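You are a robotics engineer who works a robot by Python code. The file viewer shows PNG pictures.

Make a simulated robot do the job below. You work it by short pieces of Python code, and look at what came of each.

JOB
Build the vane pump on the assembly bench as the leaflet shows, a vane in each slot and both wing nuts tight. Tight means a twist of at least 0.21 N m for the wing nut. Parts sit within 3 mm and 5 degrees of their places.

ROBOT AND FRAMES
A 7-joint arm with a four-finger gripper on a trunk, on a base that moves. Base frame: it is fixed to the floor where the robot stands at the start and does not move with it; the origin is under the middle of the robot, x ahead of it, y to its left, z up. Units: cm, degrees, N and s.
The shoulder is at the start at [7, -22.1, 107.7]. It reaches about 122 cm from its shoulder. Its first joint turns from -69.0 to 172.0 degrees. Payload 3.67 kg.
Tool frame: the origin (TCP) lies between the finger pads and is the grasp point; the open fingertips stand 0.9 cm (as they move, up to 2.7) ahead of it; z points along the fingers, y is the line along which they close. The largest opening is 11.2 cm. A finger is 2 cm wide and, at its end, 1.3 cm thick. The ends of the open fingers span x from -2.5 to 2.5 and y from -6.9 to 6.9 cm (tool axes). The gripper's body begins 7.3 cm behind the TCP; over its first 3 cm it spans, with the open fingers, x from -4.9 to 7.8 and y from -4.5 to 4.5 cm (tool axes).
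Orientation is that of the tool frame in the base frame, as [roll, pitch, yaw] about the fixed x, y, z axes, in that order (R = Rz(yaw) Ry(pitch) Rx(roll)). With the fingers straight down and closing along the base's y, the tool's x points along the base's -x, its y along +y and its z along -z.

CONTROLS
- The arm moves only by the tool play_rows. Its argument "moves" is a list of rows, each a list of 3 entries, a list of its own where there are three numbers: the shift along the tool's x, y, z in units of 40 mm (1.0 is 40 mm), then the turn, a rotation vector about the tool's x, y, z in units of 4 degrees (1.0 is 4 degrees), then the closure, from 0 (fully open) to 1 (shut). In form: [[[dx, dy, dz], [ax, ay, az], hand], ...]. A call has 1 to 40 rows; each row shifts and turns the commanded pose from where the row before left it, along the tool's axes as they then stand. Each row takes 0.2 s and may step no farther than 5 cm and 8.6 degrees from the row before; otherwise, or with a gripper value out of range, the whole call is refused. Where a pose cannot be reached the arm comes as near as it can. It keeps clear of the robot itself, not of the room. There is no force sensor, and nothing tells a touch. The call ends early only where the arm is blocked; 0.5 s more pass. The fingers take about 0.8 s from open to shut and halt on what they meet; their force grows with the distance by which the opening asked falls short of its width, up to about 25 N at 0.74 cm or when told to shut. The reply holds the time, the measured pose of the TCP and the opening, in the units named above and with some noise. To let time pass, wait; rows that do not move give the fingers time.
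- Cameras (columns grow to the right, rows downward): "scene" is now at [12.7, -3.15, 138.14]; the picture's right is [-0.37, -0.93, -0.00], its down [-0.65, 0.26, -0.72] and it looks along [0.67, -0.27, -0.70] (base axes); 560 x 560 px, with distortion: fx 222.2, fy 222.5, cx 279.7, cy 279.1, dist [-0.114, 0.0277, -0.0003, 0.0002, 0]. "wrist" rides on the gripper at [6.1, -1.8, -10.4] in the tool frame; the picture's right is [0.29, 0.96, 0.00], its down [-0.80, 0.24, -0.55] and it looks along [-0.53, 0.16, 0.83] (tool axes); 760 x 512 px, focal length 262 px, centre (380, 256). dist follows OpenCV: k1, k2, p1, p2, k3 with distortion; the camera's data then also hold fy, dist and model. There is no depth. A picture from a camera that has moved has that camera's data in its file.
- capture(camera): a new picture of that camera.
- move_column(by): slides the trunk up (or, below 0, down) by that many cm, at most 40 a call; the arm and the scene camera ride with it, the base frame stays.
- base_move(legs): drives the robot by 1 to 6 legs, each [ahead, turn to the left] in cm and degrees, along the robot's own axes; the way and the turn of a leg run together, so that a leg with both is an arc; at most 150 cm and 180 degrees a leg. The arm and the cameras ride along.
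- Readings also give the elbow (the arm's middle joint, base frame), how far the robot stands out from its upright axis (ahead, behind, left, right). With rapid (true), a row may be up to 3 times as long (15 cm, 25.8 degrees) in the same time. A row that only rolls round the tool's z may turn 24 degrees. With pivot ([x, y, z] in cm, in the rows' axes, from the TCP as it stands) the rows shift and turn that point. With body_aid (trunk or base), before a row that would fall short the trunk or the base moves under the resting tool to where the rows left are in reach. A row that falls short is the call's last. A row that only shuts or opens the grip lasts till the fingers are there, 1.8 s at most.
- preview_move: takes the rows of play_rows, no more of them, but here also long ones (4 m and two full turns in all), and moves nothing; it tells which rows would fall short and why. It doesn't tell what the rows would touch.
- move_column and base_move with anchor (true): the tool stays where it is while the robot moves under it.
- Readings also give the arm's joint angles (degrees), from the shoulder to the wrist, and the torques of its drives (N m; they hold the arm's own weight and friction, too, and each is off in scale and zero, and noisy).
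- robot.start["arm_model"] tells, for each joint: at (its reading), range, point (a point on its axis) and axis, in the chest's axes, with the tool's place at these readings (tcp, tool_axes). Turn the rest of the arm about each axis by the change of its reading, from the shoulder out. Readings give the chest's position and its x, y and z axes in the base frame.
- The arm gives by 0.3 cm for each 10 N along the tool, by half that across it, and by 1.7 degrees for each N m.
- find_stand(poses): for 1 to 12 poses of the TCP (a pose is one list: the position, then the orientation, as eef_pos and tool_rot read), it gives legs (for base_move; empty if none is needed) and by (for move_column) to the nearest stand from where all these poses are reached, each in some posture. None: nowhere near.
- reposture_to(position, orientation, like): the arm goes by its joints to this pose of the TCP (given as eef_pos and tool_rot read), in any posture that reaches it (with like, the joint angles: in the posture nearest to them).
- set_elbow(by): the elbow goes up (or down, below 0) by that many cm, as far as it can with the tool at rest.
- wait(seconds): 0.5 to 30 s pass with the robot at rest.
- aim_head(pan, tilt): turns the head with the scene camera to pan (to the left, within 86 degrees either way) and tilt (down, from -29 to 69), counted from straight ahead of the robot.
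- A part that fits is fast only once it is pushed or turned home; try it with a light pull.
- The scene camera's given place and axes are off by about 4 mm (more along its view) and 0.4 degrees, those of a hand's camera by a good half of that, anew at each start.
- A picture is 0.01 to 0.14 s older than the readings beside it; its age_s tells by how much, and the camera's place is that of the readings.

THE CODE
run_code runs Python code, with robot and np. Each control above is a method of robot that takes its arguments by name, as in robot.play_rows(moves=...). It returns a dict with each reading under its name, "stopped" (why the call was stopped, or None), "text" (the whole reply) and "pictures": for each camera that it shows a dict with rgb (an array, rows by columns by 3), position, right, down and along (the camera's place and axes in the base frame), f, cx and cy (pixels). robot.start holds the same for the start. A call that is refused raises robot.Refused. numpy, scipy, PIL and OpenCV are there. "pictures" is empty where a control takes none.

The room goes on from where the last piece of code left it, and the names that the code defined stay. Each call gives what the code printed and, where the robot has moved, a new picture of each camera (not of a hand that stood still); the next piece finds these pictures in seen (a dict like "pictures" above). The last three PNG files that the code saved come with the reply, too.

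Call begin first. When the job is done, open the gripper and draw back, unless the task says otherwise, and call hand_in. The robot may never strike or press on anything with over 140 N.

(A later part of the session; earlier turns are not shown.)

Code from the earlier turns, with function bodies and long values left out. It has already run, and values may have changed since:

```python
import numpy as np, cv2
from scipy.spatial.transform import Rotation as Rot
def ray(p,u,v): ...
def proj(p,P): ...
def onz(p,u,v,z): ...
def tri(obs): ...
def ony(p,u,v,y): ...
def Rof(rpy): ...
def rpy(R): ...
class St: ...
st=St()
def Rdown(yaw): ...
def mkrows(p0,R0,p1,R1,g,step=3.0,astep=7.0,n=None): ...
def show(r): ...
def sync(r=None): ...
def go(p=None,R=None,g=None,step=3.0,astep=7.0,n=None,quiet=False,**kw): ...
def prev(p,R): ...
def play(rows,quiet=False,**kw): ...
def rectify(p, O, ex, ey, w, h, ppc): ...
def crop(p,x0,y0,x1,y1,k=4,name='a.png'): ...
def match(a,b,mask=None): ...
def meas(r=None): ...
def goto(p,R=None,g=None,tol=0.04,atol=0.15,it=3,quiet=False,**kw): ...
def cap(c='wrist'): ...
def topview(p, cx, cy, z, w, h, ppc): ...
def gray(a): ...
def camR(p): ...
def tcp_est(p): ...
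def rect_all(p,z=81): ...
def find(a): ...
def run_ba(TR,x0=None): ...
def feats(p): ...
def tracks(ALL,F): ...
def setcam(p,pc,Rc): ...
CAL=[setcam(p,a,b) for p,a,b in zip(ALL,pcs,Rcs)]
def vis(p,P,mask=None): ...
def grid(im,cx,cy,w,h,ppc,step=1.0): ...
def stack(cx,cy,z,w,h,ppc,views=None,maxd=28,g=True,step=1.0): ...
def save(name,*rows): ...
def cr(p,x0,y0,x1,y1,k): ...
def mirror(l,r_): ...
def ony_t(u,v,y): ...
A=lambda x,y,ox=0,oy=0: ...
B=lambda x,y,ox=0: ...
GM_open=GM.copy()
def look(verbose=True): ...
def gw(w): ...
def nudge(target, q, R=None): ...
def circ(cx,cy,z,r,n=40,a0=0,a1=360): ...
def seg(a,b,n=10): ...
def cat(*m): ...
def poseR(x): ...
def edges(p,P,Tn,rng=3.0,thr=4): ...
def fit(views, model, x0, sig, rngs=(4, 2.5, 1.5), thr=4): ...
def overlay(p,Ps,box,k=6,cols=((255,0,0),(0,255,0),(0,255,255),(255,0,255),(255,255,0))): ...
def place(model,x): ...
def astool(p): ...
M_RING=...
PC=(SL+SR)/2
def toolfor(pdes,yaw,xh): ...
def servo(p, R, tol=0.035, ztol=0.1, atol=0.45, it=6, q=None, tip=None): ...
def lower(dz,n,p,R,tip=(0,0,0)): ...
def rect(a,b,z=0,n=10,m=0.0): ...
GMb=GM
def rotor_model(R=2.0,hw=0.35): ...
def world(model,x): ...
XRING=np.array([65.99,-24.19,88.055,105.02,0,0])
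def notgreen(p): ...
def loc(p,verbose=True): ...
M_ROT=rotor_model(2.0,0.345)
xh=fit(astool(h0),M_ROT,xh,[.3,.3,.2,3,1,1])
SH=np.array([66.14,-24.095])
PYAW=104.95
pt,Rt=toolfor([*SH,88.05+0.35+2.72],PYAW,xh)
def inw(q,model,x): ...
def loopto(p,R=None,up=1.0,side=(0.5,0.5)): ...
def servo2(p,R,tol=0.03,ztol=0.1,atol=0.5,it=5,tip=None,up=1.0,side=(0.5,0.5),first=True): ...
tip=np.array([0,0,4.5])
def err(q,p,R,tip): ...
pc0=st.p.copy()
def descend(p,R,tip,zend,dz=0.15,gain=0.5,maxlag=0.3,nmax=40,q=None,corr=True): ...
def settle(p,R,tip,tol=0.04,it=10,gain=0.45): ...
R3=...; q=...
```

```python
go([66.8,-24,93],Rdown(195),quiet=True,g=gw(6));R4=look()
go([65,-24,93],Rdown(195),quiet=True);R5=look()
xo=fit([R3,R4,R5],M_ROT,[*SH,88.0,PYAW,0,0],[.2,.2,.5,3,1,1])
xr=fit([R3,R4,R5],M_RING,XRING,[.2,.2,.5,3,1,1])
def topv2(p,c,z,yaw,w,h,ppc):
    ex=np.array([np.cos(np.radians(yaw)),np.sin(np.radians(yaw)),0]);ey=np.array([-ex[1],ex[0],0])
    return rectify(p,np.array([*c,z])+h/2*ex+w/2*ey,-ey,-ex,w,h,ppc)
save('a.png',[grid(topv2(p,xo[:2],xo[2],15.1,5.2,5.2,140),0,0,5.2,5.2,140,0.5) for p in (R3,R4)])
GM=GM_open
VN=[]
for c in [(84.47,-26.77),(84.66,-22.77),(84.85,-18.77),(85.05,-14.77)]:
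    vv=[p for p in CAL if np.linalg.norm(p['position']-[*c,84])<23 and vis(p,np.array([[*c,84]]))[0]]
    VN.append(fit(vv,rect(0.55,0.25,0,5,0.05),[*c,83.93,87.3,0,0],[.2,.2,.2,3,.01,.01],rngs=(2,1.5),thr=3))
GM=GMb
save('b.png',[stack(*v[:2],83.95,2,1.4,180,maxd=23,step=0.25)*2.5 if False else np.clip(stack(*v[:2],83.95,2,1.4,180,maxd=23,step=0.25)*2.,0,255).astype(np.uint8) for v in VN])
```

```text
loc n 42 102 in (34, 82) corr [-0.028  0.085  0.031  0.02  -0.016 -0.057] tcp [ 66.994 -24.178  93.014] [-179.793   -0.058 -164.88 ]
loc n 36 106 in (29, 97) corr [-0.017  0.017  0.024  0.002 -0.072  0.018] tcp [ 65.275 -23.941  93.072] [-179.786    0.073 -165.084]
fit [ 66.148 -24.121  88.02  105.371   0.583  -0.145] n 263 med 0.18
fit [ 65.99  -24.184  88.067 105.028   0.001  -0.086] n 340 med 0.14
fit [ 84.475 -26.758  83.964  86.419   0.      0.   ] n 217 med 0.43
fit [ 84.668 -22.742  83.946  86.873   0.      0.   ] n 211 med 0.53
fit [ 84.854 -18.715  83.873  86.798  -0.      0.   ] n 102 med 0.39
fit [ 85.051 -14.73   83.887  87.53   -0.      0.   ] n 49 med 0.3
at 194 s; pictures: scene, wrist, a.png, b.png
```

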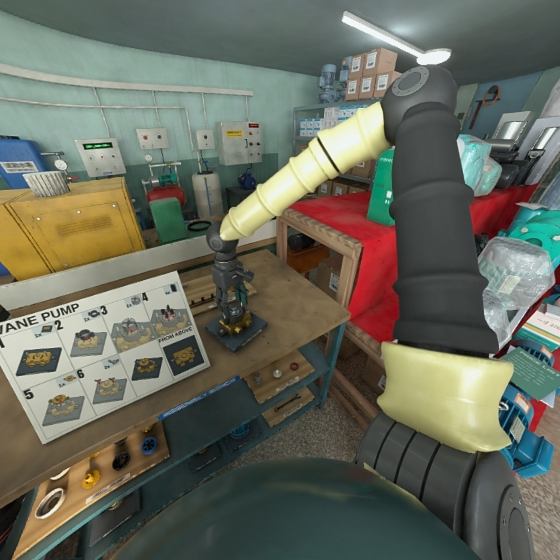

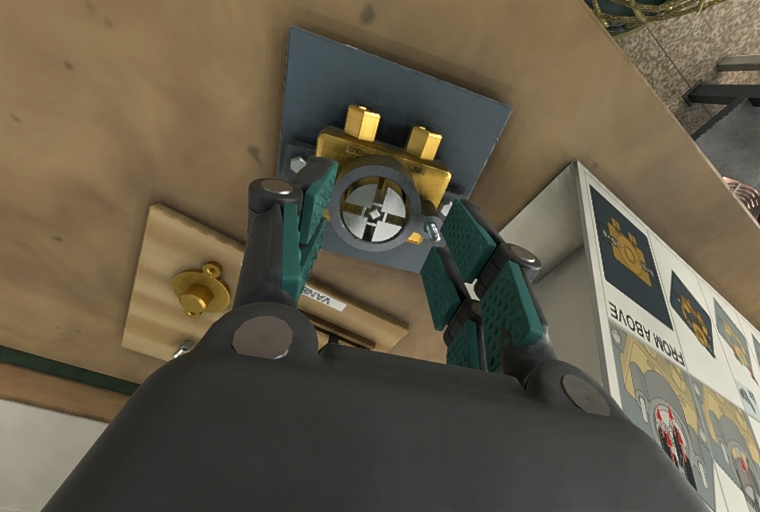

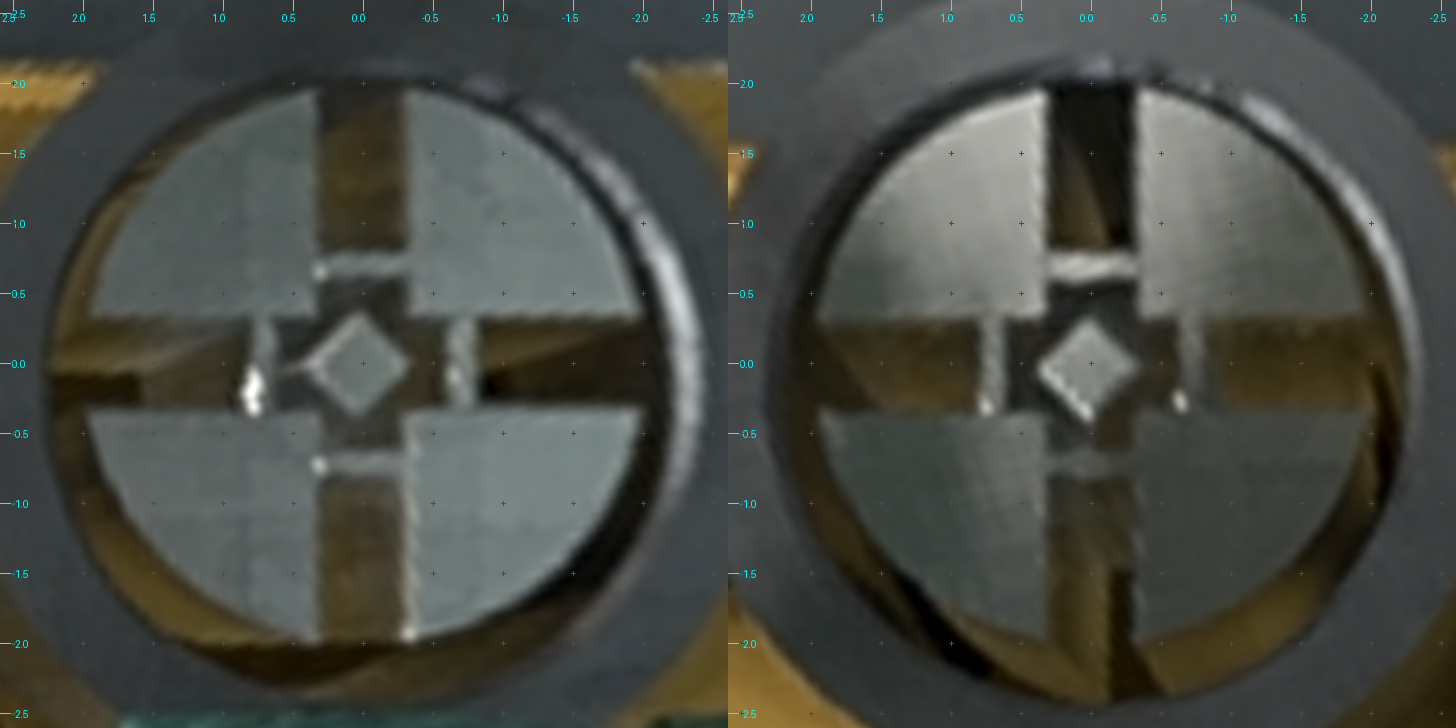

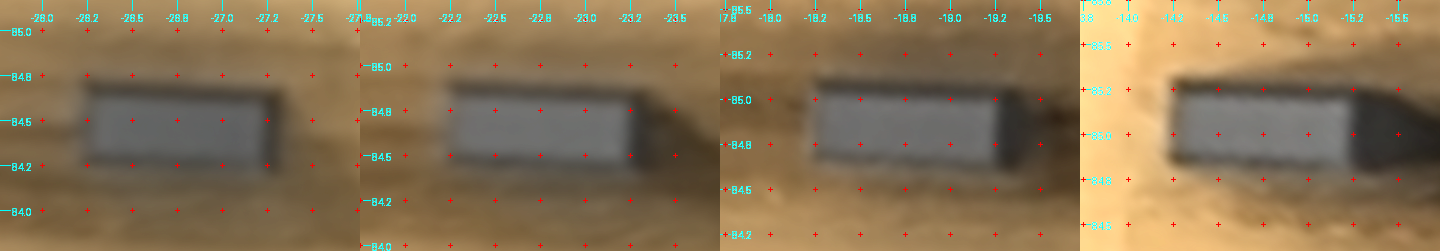

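```python
XROT=np.array([66.148,-24.121,88.01,105.3,0,0])
VN=[np.array(v) for v in [(84.475,-26.76),(84.665,-22.75),(84.855,-18.73),(85.05,-14.73)]]
VY=87.25
def uvec(a): return np.array([np.cos(np.radians(a)),np.sin(np.radians(a)),0])
GX=2.05
go([70,-25,95],Rdown(170),g=gw(1.7),quiet=True)
pv=np.array([*VN[0],0])-GX*uvec(VY)
go(pv+[0,0,91],Rdown(VY));go(pv+[0,0,87.3])
q=look()
def box(x,a=0.55,b=0.22,h=2.68):
    ms=[rect(a,b,0,5),rect(a,b,h,5)]+[seg([sx*a,sy*b,0],[sx*a,sy*b,h],10) for sx in(1,-1) for sy in (1,-1)]
    return cat(*ms)
VB=box(0)
def vworld(c,yaw,ztop=83.96): return (VB[0]@Rdown(yaw).T)+[*c,ztop]
save('a.png',[overlay(q,[vworld(VN[0],VY),vworld(VN[1],VY)],(340,90,450,220),8)])
```

```text
t 198.1 pos [84.28, -28.86, 90.97] rot [-179.9, -0.1, 87.0] w 1.74 q [135.1, 12.9, 7.3, 86.5, -18.5, -50.6, 101.1] stop None
t 198.8 pos [84.65, -28.8, 87.28] rot [-179.9, -0.1, 87.1] w 1.74 q [132.3, 12.9, 7.3, 86.4, -19.0, -47.9, 101.3] stop None
loc n 42 24 in (24, 16) corr [-0.052 -0.003  0.063 -0.013  0.036  0.022] tcp [ 84.632 -28.889  87.298] [-179.855   -0.05    87.138]
at 199 s; pictures: scene, wrist, a.png
```

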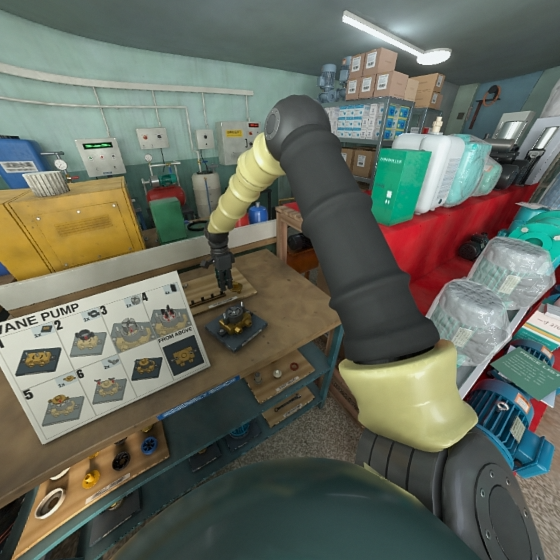

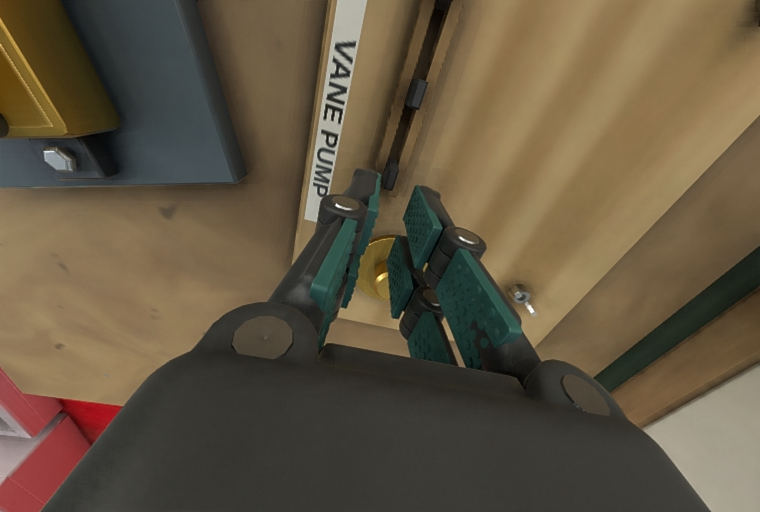

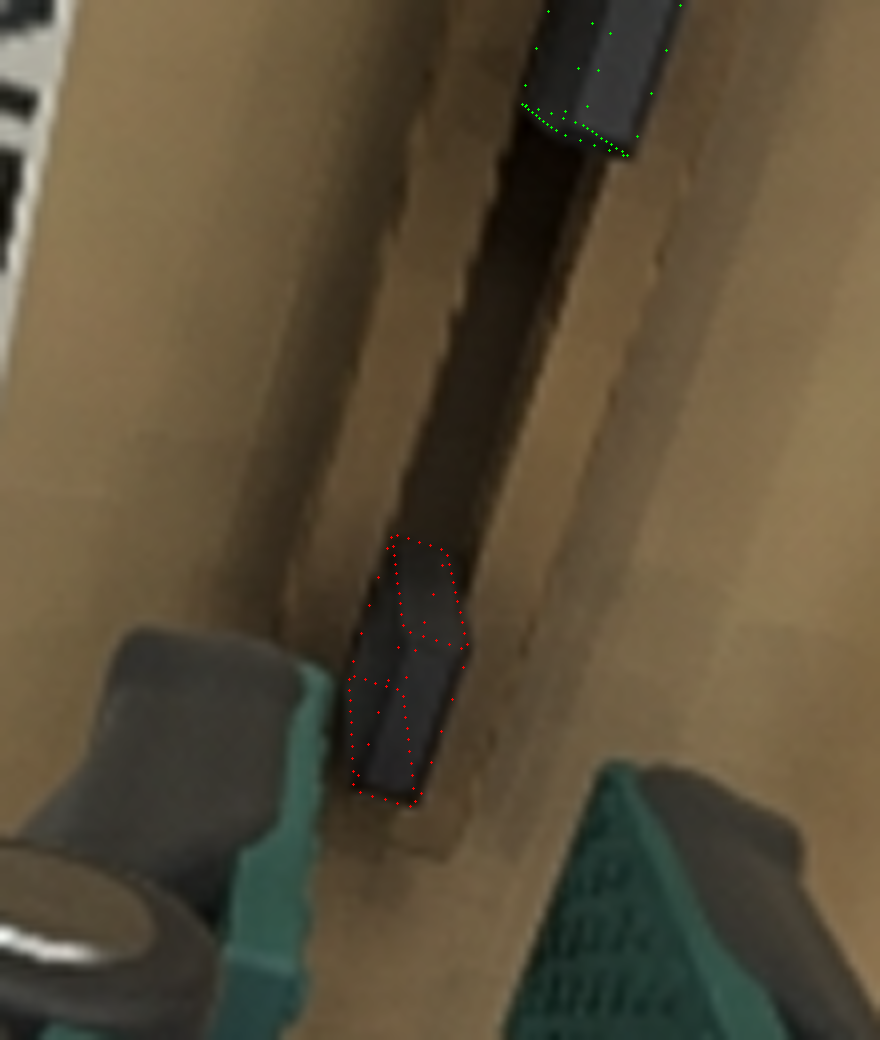

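```python
GOFF=np.array([GX,-0.02,0])
def pickvane(c,yaw=VY):
    R=Rdown(yaw);p=np.array([*c,85.66])-R@GOFF
    q=settle(p+[0,0,1.5],R,(GX,0,2),tol=0.12)
    go(st.p+err(q,p,R,(GX,0,2)),quiet=True,step=0.8)
    q=settle(p,R,(GX,0,2),tol=0.05)
    go(g=gw(0.8),n=1,quiet=True)
    r=go(g=1.0,n=1);r=go(n=1,quiet=True)
    q=look()
    xv=np.r_[q['tR'].T@(np.array([*c,83.96])-q['tp']),0,0,0];print('expected in hand',xv)
    go(st.p+[0,0,1.5],step=0.5,quiet=True);r=go([st.p[0],st.p[1],90])
    return xv
xv=pickvane(VN[0])
h0=cap()
xv[1]=-0.02
save('a.png',[overlay(astool(h0),[place(VB,xv)],(365,140,425,220),12),overlay(astool(h0),[],(365,140,425,220),12)])
```

```text
e [-0.232  0.08  -0.129]
 e [ 0.029 -0.049  0.002]
 e [0.032 0.104 0.01 ]
 e [-0.047  0.051 -0.078]
 e [ 0.014  0.015 -0.039]
t 202.0 pos [84.2, -28.84, 85.75] rot [-179.9, -0.1, 87.2] w 0.53 q [131.4, 13.1, 7.5, 87.0, -19.7, -46.5, 101.8] stop None
loc n 50 20 in (30, 14) corr [ 0.022  0.007  0.014 -0.01   0.016 -0.025] tcp [ 84.345 -28.834  85.753] [-179.913   -0.099   87.183]
expected in hand [2.075 0.03  1.797 0.    0.    0.   ]
t 204.0 pos [84.33, -28.63, 90.12] rot [-179.9, -0.1, 87.2] w 0.53 q [134.5, 12.8, 7.3, 86.7, -18.6, -49.7, 101.2] stop None
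at 204 s; pictures: scene, wrist, a.png
```

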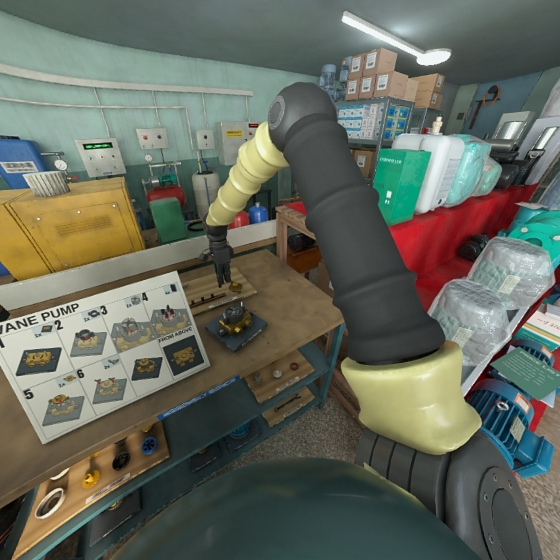

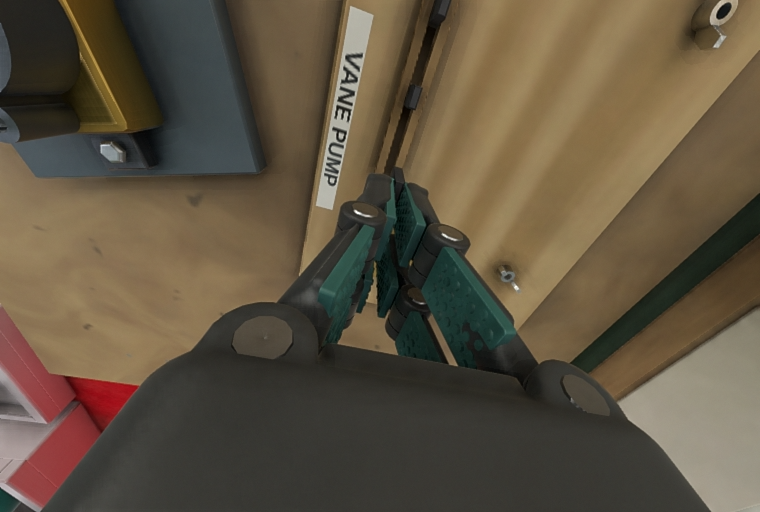

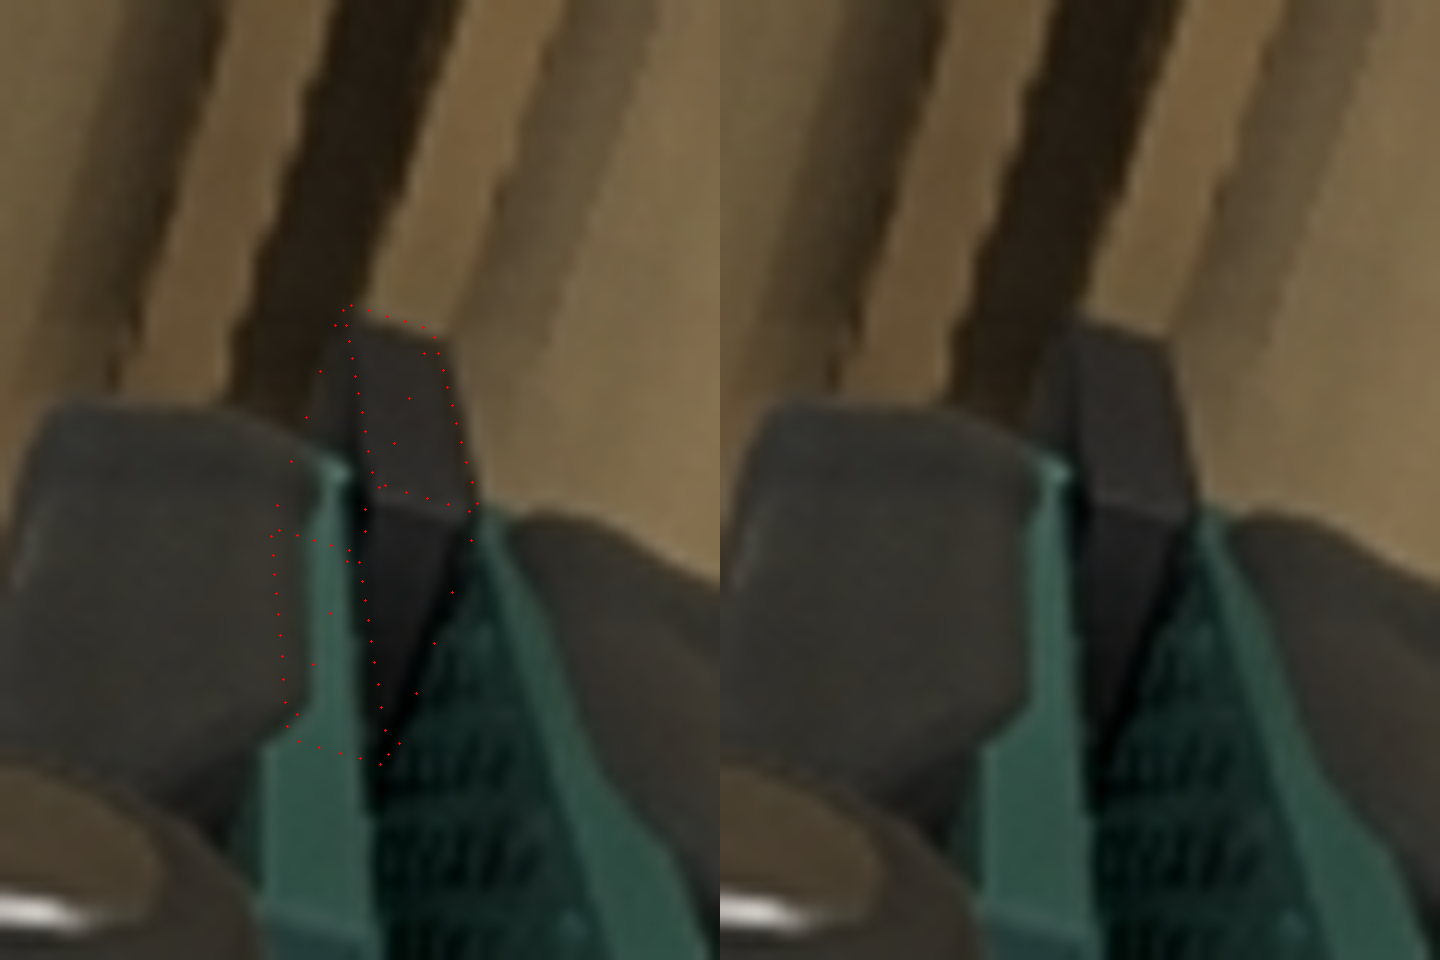

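```python
VB=box(0,0.55,0.24)
M_VH=cat(seg([.55,-.18,2.66],[.55,.18,2.66],6),seg([.55,.24,0.5],[.55,.24,2.5],12),seg([.55,-.18,0.02],[.55,.18,0.02],4),seg([0.5,-.24,2.66],[0.0,-.24,2.66],5))
def vanefit(h,xv): return fit(astool(h),M_VH,xv,[.15,.05,.03,.01,.3,.5],rngs=(2,1.5),thr=3)
go([st.p[0],st.p[1],94.5],quiet=True)
go([76,-29,95],Rdown(95),quiet=True);h0=cap()
xv2=vanefit(h0,xv)
save('b.png',[overlay(astool(h0),[place(VB,xv2),place(M_VH,xv2)],(365,140,425,220),12)])
def slotpose(ang,tyaw,r_,xv,zbot):
    c=XROT[:2]+r_*uvec(ang)[:2]
    R=Rdown(tyaw);tipv=xv[:3]+poseR(xv)@[0,0,2.68]
    return np.array([*c,zbot])-R@tipv,R,tipv
pt,Rt,tip=slotpose(105.3,105.3,1.48,xv2,88.45)
go(pt+[0,0,2],Rt)
q=settle(pt,Rt,tip)
def slotpts():
    return place(cat(M_ROT,*[ (lambda Rk,m:(m[0]@Rk.T,m[1]@Rk.T))(Rot.from_euler('z',90*k,degrees=True).as_matrix(),seg([.8,-.33,0],[.8,.33,0],5)) for k in range(4)]),XROT)
save('a.png',[overlay(q,[inw(q,VB,xv2),slotpts()],(350,135,440,235),10)])
```

```text
fit [2.017 0.028 1.789 0.    0.015 0.659] n 27 med 0.12
t 207.2 pos [66.5, -24.6, 94.95] rot [-180.0, 0.2, 105.3] w 0.53 q [152.4, 14.9, 8.2, 114.6, -26.0, -41.9, 95.0] stop None
 e [-0.235 -0.123 -2.121]
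 e [-0.101  0.257 -0.141]
 e [ 0.022 -0.106 -0.143]
 e [ 0.011 -0.076 -0.003]
 e [-0.008 -0.04   0.022]
 e [0.034 0.084 0.062]
 e [0.101 0.005 0.045]
 e [ 0.027 -0.024 -0.03 ]
at 211 s; pictures: scene, wrist, b.png, a.png
```

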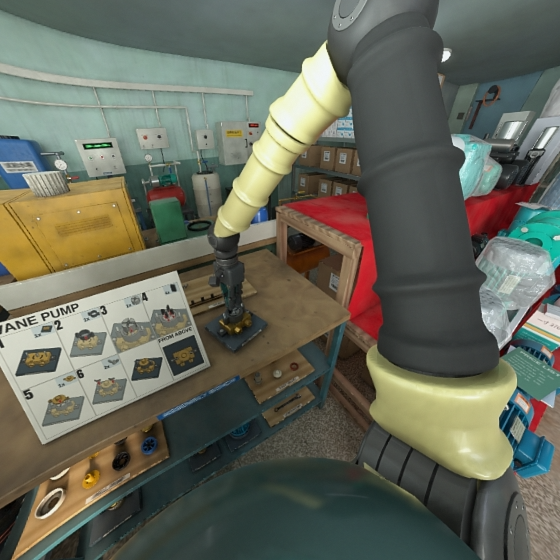

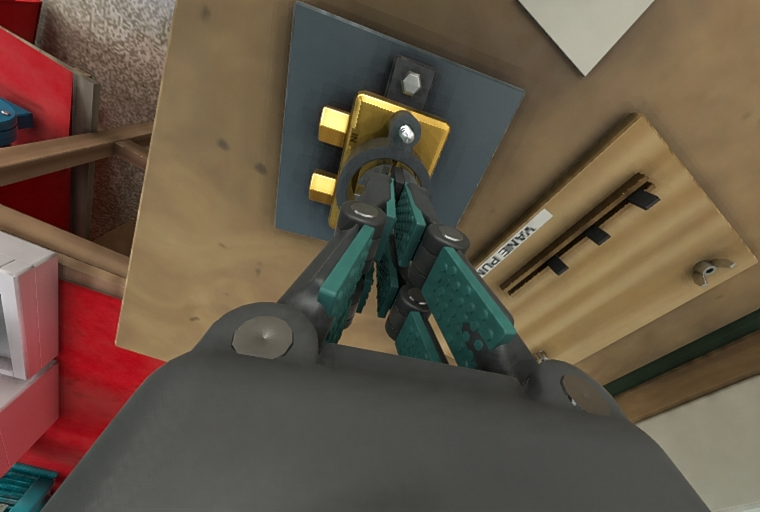

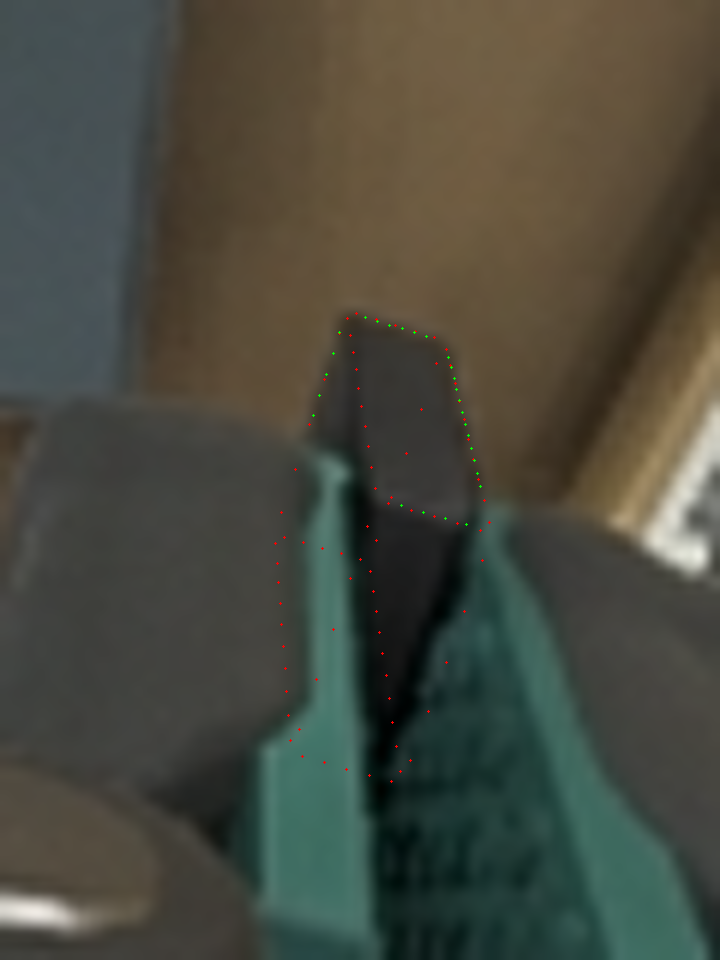

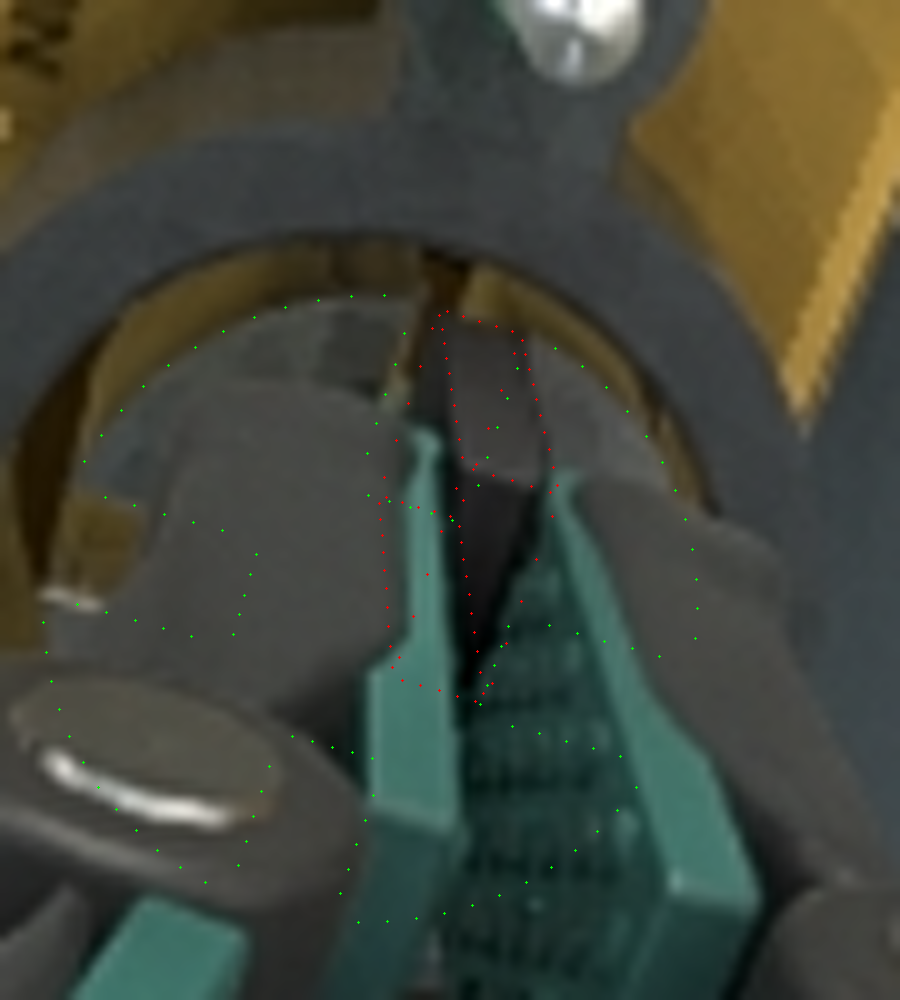

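```python
q=descend(pt,Rt,tip,pt[2]-1.0,q=q,maxlag=0.22)
xv3=vanefit(q,xv2)
save('a.png',[overlay(q,[inw(q,VB,xv2),slotpts()],(350,135,440,235),10)])
```

```text
z 92.70 lag -0.10 xy [-0.005 -0.005] tq [28.63, -6.97, 4.78, -14.05, 0.02, -0.03, 0.05] w 0.53
z 92.58 lag -0.07 xy [0.    0.026] tq [28.46, -6.46, 4.67, -14.51, 0.06, -0.01, 0.02] w 0.53
z 92.42 lag -0.08 xy [-0.038  0.019] tq [28.81, -6.32, 4.93, -14.03, -0.02, 0.0, 0.05] w 0.53
z 92.26 lag -0.09 xy [-0.019 -0.003] tq [28.34, -5.93, 4.91, -14.58, -0.02, 0.0, 0.02] w 0.53
z 92.12 lag -0.08 xy [ 0.025 -0.021] tq [28.1, -6.84, 4.62, -14.27, 0.05, -0.17, 0.0] w 0.53
z 92.07 lag 0.02 xy [-0.048 -0.039] tq [28.15, -6.06, 4.61, -14.42, -0.04, 0.03, 0.01] w 0.53
z 91.92 lag 0.02 xy [ 0.018 -0.058] tq [28.88, -6.64, 4.71, -14.12, 0.02, -0.04, 0.06] w 0.53
fit [ 1.997  0.054  1.787  0.    -0.054  0.685] n 27 med 0.09
at 215 s; pictures: scene, wrist, a.png
```

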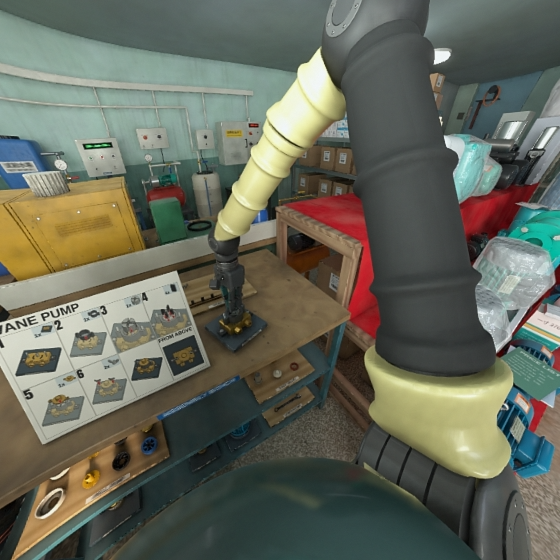

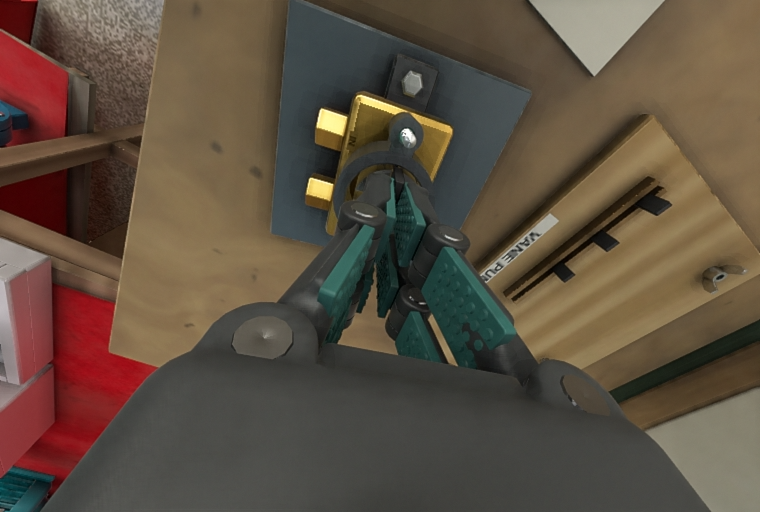

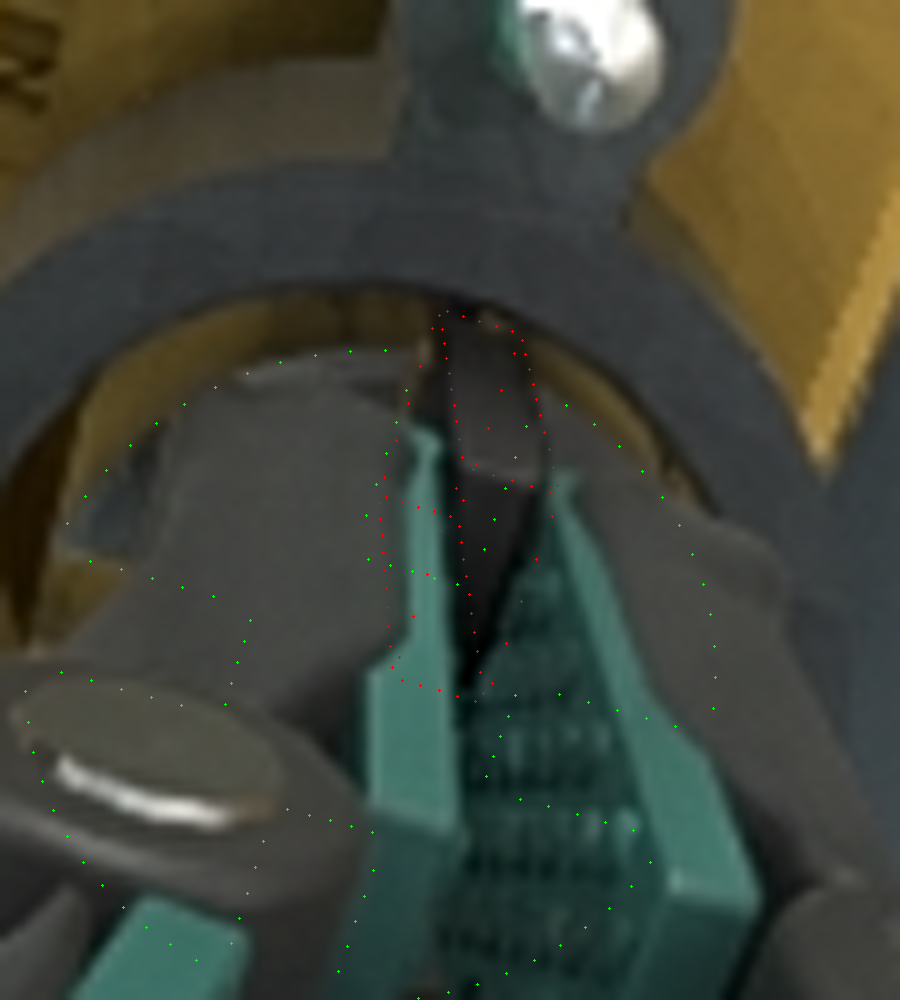

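```python
def finishvane(pt,Rt,tip,q):
    q=descend(pt,Rt,tip,90.85,dz=0.25,gain=0.3,q=q,maxlag=0.25)
    if q['tp'][2]>91.0: print('not down');return q
    go(g=gw(1.5),n=1,quiet=True);go(n=2,quiet=True)
    go(st.p+[0,0,1.5],step=0.75,quiet=True)
    go(st.p+[0,0,1.3],g=gw(5.5));q=look()
    save('a.png',[overlay(q,[],(335,150,435,250),7),grid(topv2(q,XROT[:2],88.0,15.3,5,5,140),0,0,5,5,140,0.5)])
    return q
q=finishvane(pt,Rt,tip,q)
```

```text
z 91.69 lag 0.02 xy [-0.079  0.049] tq [28.56, -6.12, 5.01, -14.93, 0.13, -0.01, 0.02] w 0.53
z 91.35 lag -0.07 xy [-0.02   0.019] tq [29.21, -6.34, 4.64, -14.06, 0.13, -0.17, 0.02] w 0.53
z 91.05 lag -0.11 xy [0.021 0.098] tq [29.13, -6.13, 4.38, -12.98, -0.02, -0.3, 0.07] w 0.53
z 90.91 lag -0.05 xy [ 0.061 -0.012] tq [28.95, -5.43, 4.01, -12.8, -0.01, -0.46, 0.01] w 0.53
z 90.77 lag -0.12 xy [0.046 0.033] tq [28.74, -6.64, 4.44, -13.51, 0.03, -0.17, 0.01] w 0.53
t 220.2 pos [66.34, -24.78, 93.76] rot [-180.0, 0.1, 105.2] w 5.48 q [151.5, 14.9, 7.8, 115.1, -26.3, -40.6, 95.3] stop None
loc n 23 98 in (20, 83) corr [-0.008  0.002  0.018  0.014  0.006  0.004] tcp [ 66.336 -24.728  93.783] [-179.991    0.083  105.212]
at 220 s; pictures: scene, wrist, a.png
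```

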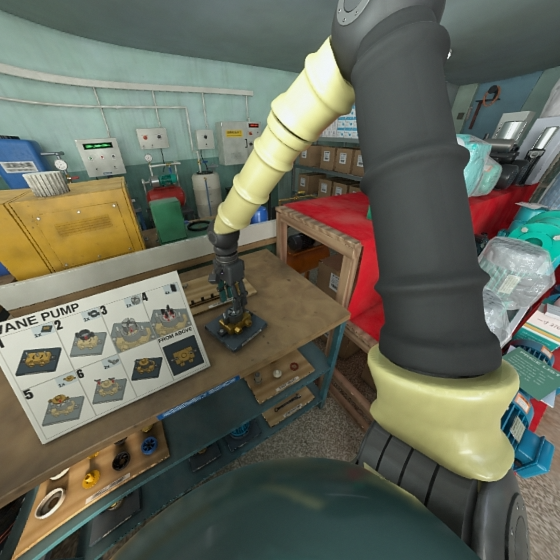

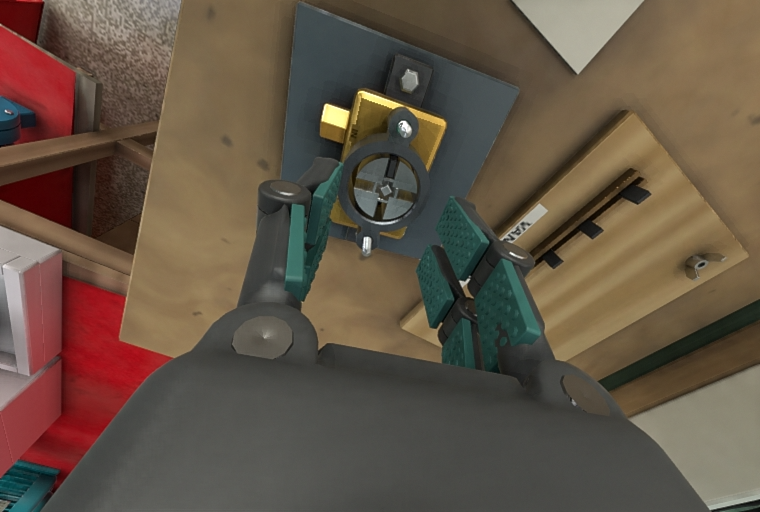

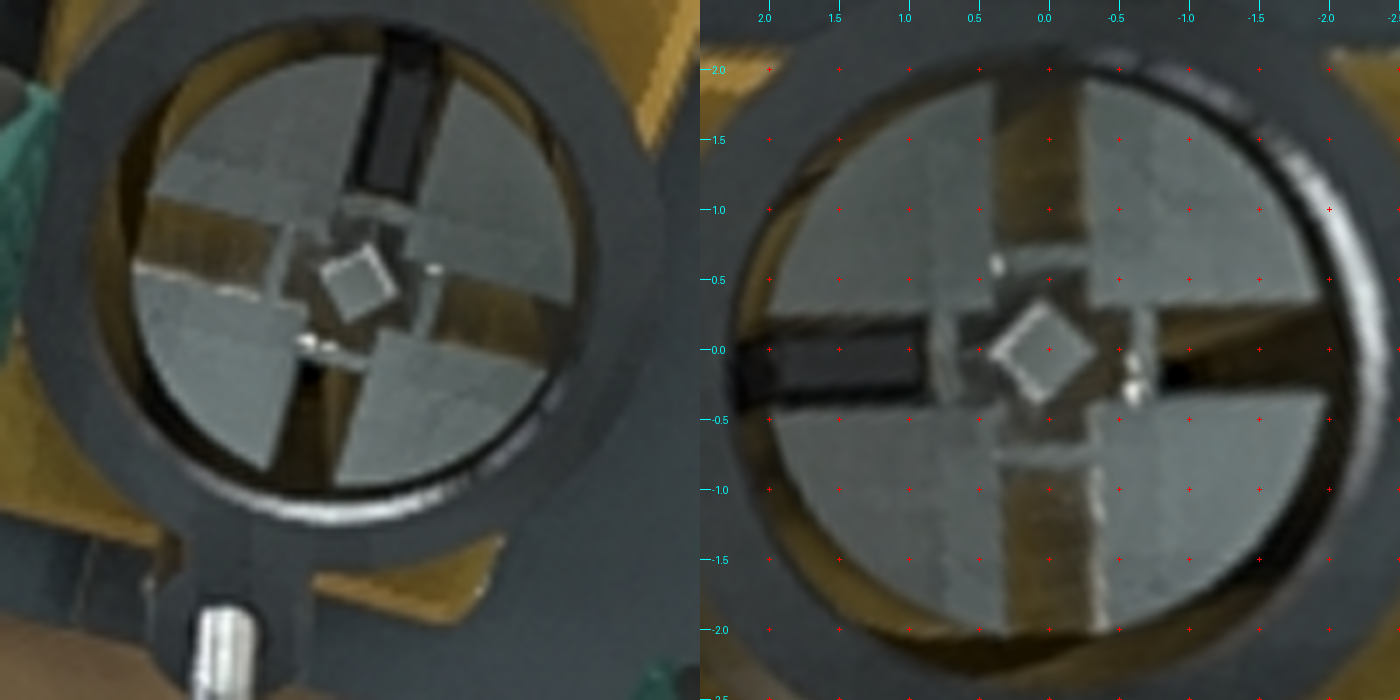

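```python
def refit_rot(q):
    global XROT
    XROT=fit(q,M_ROT,[XROT[0],XROT[1],88.01,XROT[3],0,0],[.2,.2,.01,3,.01,.01]);XROT[4:]=0
    fit(q,M_RING,XRING,[.2,.2,.01,3,.01,.01])
refit_rot(q)
def fetchvane(k):
    go([st.p[0],st.p[1],95],quiet=True)
    pv=np.array([*VN[k],0])-GX*uvec(VY)
    go([76,-27,95],Rdown(150 if rpy(st.R)[2]%360>150 else 100),g=gw(1.7),quiet=True)
    go(pv+[0,0,92],Rdown(VY),quiet=True);go(pv+[0,0,87.3],quiet=True)
    xv=pickvane(VN[k]);xv[1]=0.01;xv[0]-=0.03
    go([st.p[0],st.p[1],94.5],quiet=True)
    go([76,-29,95],Rdown(95),quiet=True);h0=cap()
    xv2=vanefit(h0,xv)
    save('b.png',[overlay(astool(h0),[place(VB,xv2),place(M_VH,xv2)],(365,140,425,220),12)])
    return xv2
xv2=fetchvane(1)
a=XROT[3]-90
pt,Rt,tip=slotpose(a,a+180,1.44,xv2,88.45)
go(pt+[0,0,2],Rt)
q=settle(pt,Rt,tip)
save('a.png',[overlay(q,[inw(q,VB,xv2),slotpts()],(350,125,440,225),10)])
```

```text
fit [ 66.094 -24.102  88.009 106.845   0.      0.   ] n 88 med 0.11
fit [ 65.984 -24.174  88.058 104.957  -0.      0.   ] n 119 med 0.11
 e [-0.268  0.104 -0.323]
 e [ 0.088  0.027 -0.032]
 e [-0.019  0.02   0.164]
 e [-0.061  0.099  0.192]
 e [0.034 0.04  0.03 ]
 e [0.032 0.04  0.019]
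 e [ 0.105  0.025 -0.003]
 e [-0.084  0.011 -0.087]
 e [ 0.024 -0.157 -0.014]
 e [ 0.023 -0.143 -0.032]
 e [-0.041  0.068  0.016]
 e [-0.04   0.047  0.003]
t 230.8 pos [84.52, -24.86, 85.62] rot [179.9, 0.0, 87.2] w 0.53 q [131.2, 10.0, 8.4, 87.2, -18.1, -45.7, 103.6] stop None
loc n 41 36 in (28, 4) corr [-0.027 -0.012  0.003 -0.031  0.03   0.041] tcp [ 84.569 -24.846  85.652] [179.899   0.026  87.244]
expected in hand [ 2.099 -0.007  1.691  0.     0.     0.   ]
t 232.8 pos [84.45, -24.6, 89.96] rot [179.9, 0.0, 87.2] w 0.53 q [134.3, 10.0, 8.7, 87.2, -17.7, -49.0, 103.4] stop None
fit [ 2.007  0.026  1.686  0.    -0.02   0.526] n 26 med 0.09
t 238.5 pos [69.63, -23.2, 95.0] rot [-179.8, 0.0, -163.1] w 0.53 q [143.9, 30.7, 26.1, 110.2, -50.2, -55.4, 23.5] stop None
 e [-0.266  0.095 -2.149]
 e [ 0.059  0.002 -0.128]
 e [ 0.063  0.051 -0.135]
 e [ 0.056  0.058 -0.127]
 e [-0.006 -0.031 -0.078]
at 241 s; pictures: scene, wrist, b.png, a.png
```

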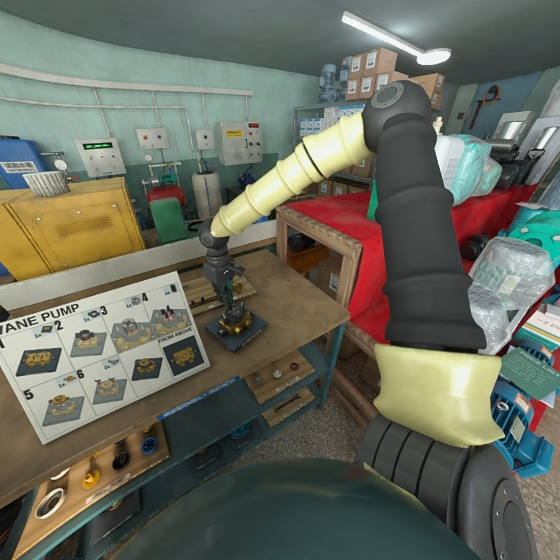

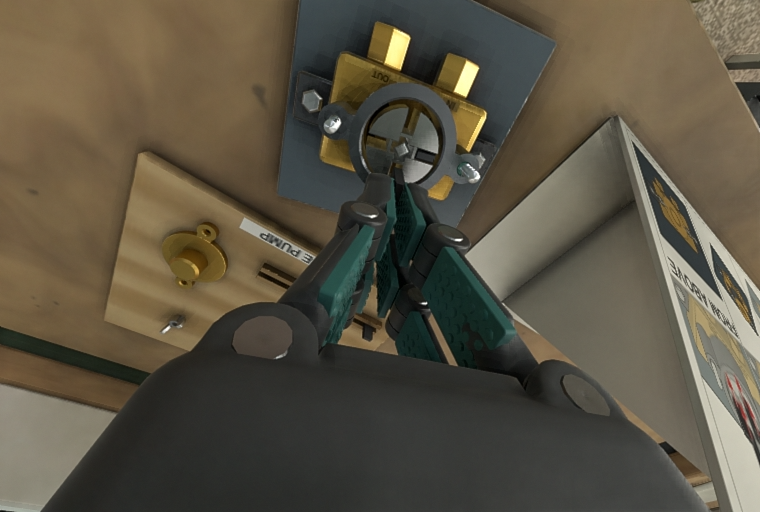

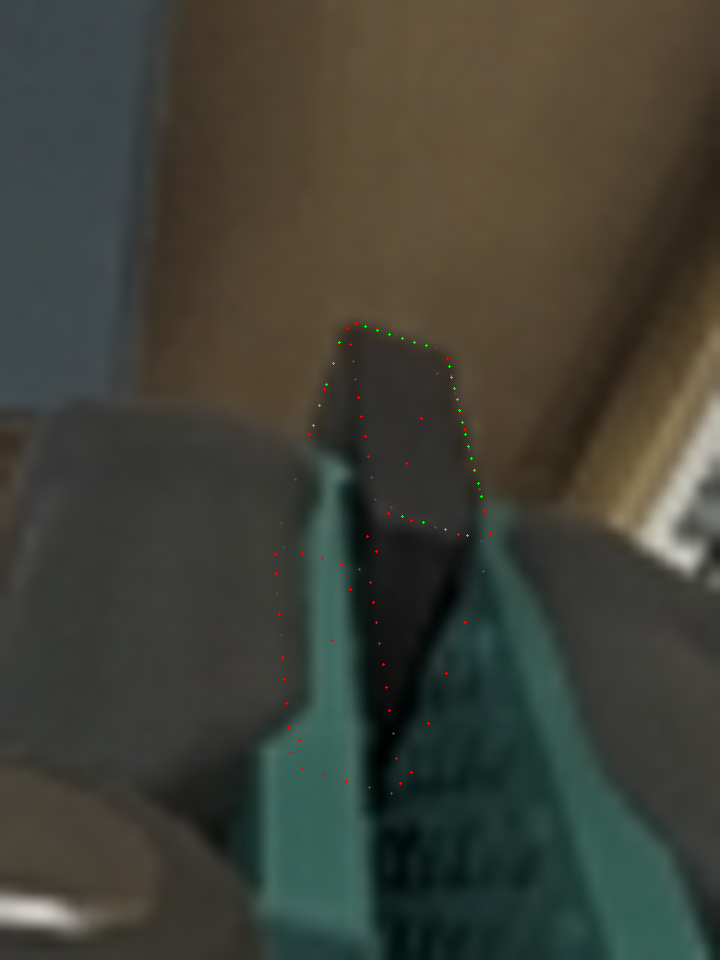

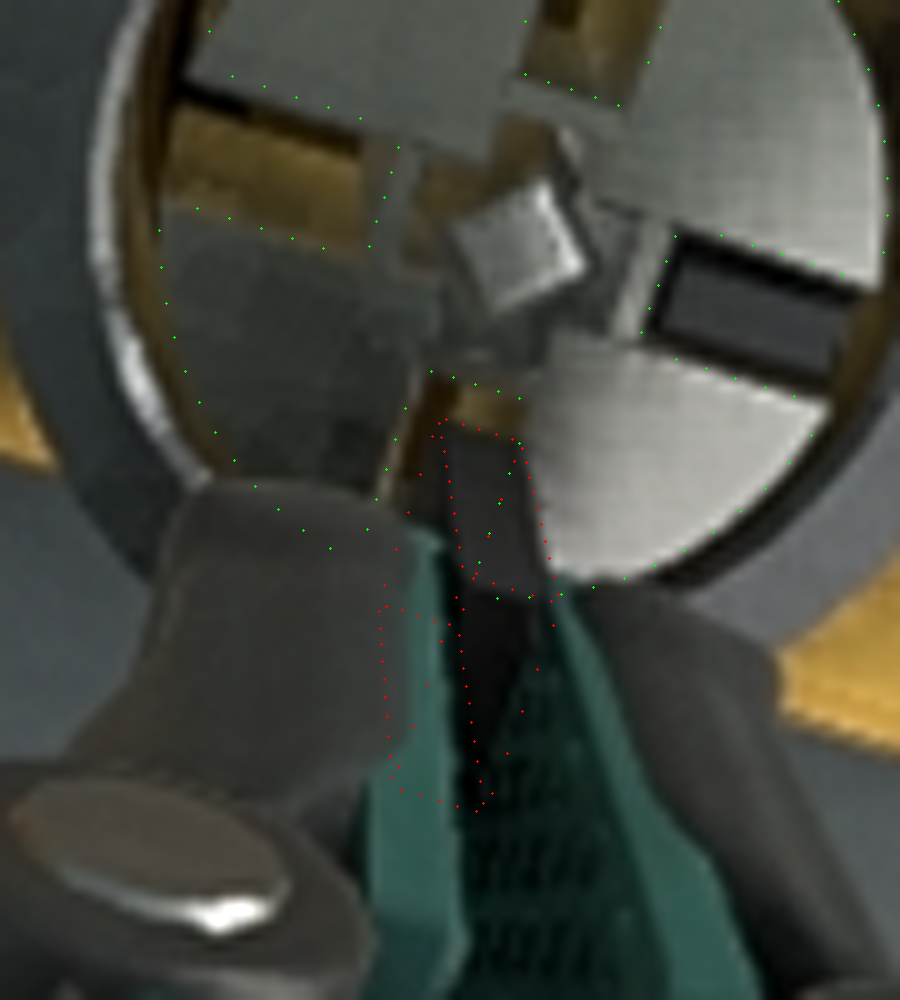

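```python
def finishvane(pt,Rt,tip,q):
    q=descend(pt,Rt,tip,90.92,dz=0.25,gain=0.3,q=q,maxlag=0.25)
    if q['tp'][2]>91.05: print('not down');return q
    go(g=gw(1.5),n=1,quiet=True);go(n=2,quiet=True)
    go(st.p+[0,0,1.6],step=0.8,quiet=True)
    go([*(st.p[:2]*0.3+0.7*PC),93.7],g=gw(5.5));q=look()
    save('a.png',[overlay(q,[],(335,140,435,240),7),grid(topv2(q,XROT[:2],88.0,15.3,5,5,140),0,0,5,5,140,0.5)])
    return q
def insertvane(pt,Rt,tip,q,xv2):
    q=descend(pt,Rt,tip,pt[2]-1.0,q=q,maxlag=0.22)
    xv3=vanefit(q,xv2)
    if q['tp'][2]<pt[2]-0.9 and np.linalg.norm(xv3[:3]-xv2[:3])<0.1: return finishvane(pt,Rt,tip,q)
    print('check');save('a.png',[overlay(q,[inw(q,VB,xv2),slotpts()],(350,125,440,225),10)]);return q
q=insertvane(pt,Rt,tip,q,xv2)
```

```text
z 92.76 lag 0.01 xy [ 0.055 -0.047] tq [30.11, -11.55, 10.77, -12.41, -0.02, -0.01, 0.06] w 0.53
z 92.58 lag -0.02 xy [-0.036 -0.087] tq [30.88, -11.07, 10.86, -12.62, 0.06, -0.03, 0.07] w 0.53
z 92.43 lag -0.02 xy [-0.017 -0.054] tq [30.99, -10.71, 10.61, -12.29, -0.05, 0.01, 0.08] w 0.53
z 92.30 lag 0.01 xy [-0.016 -0.003] tq [30.38, -11.49, 10.74, -12.17, -0.02, 0.0, 0.07] w 0.53
z 92.13 lag -0.01 xy [-0.064 -0.002] tq [30.41, -10.92, 10.84, -12.66, 0.06, -0.06, 0.04] w 0.53
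z 92.00 lag -0.00 xy [-0.089  0.006] tq [30.4, -10.26, 10.42, -12.26, -0.06, -0.02, 0.06] w 0.53
z 91.82 lag -0.03 xy [ 0.043 -0.007] tq [30.24, -10.43, 10.61, -11.87, 0.18, -0.38, 0.02] w 0.53
fit [2.006 0.012 1.683 0.    0.094 1.302] n 26 med 0.38
z 91.55 lag -0.02 xy [0.033 0.023] tq [30.3, -11.1, 10.43, -12.61, -0.08, -0.11, 0.04] w 0.53
z 91.29 lag -0.03 xy [-0.054 -0.016] tq [31.14, -10.8, 10.9, -12.18, -0.02, -0.05, 0.03] w 0.53
z 91.12 lag 0.05 xy [0.035 0.021] tq [29.98, -10.69, 10.19, -11.15, 0.1, -0.38, -0.01] w 0.53
z 90.88 lag 0.00 xy [0.027 0.022] tq [30.47, -10.89, 10.07, -12.15, -0.18, -0.37, 0.01] w 0.53
t 249.1 pos [67.03, -23.88, 93.66] rot [-179.8, 0.3, -163.3] w 5.49 q [145.2, 32.0, 24.4, 114.2, -52.1, -53.3, 25.3] stop None
loc n 33 105 in (23, 94) corr [ 0.016 -0.009  0.047  0.018 -0.006  0.028] tcp [ 67.072 -23.947  93.748] [-179.825    0.282 -163.269]
at 249 s; pictures: scene, wrist, a.png
```

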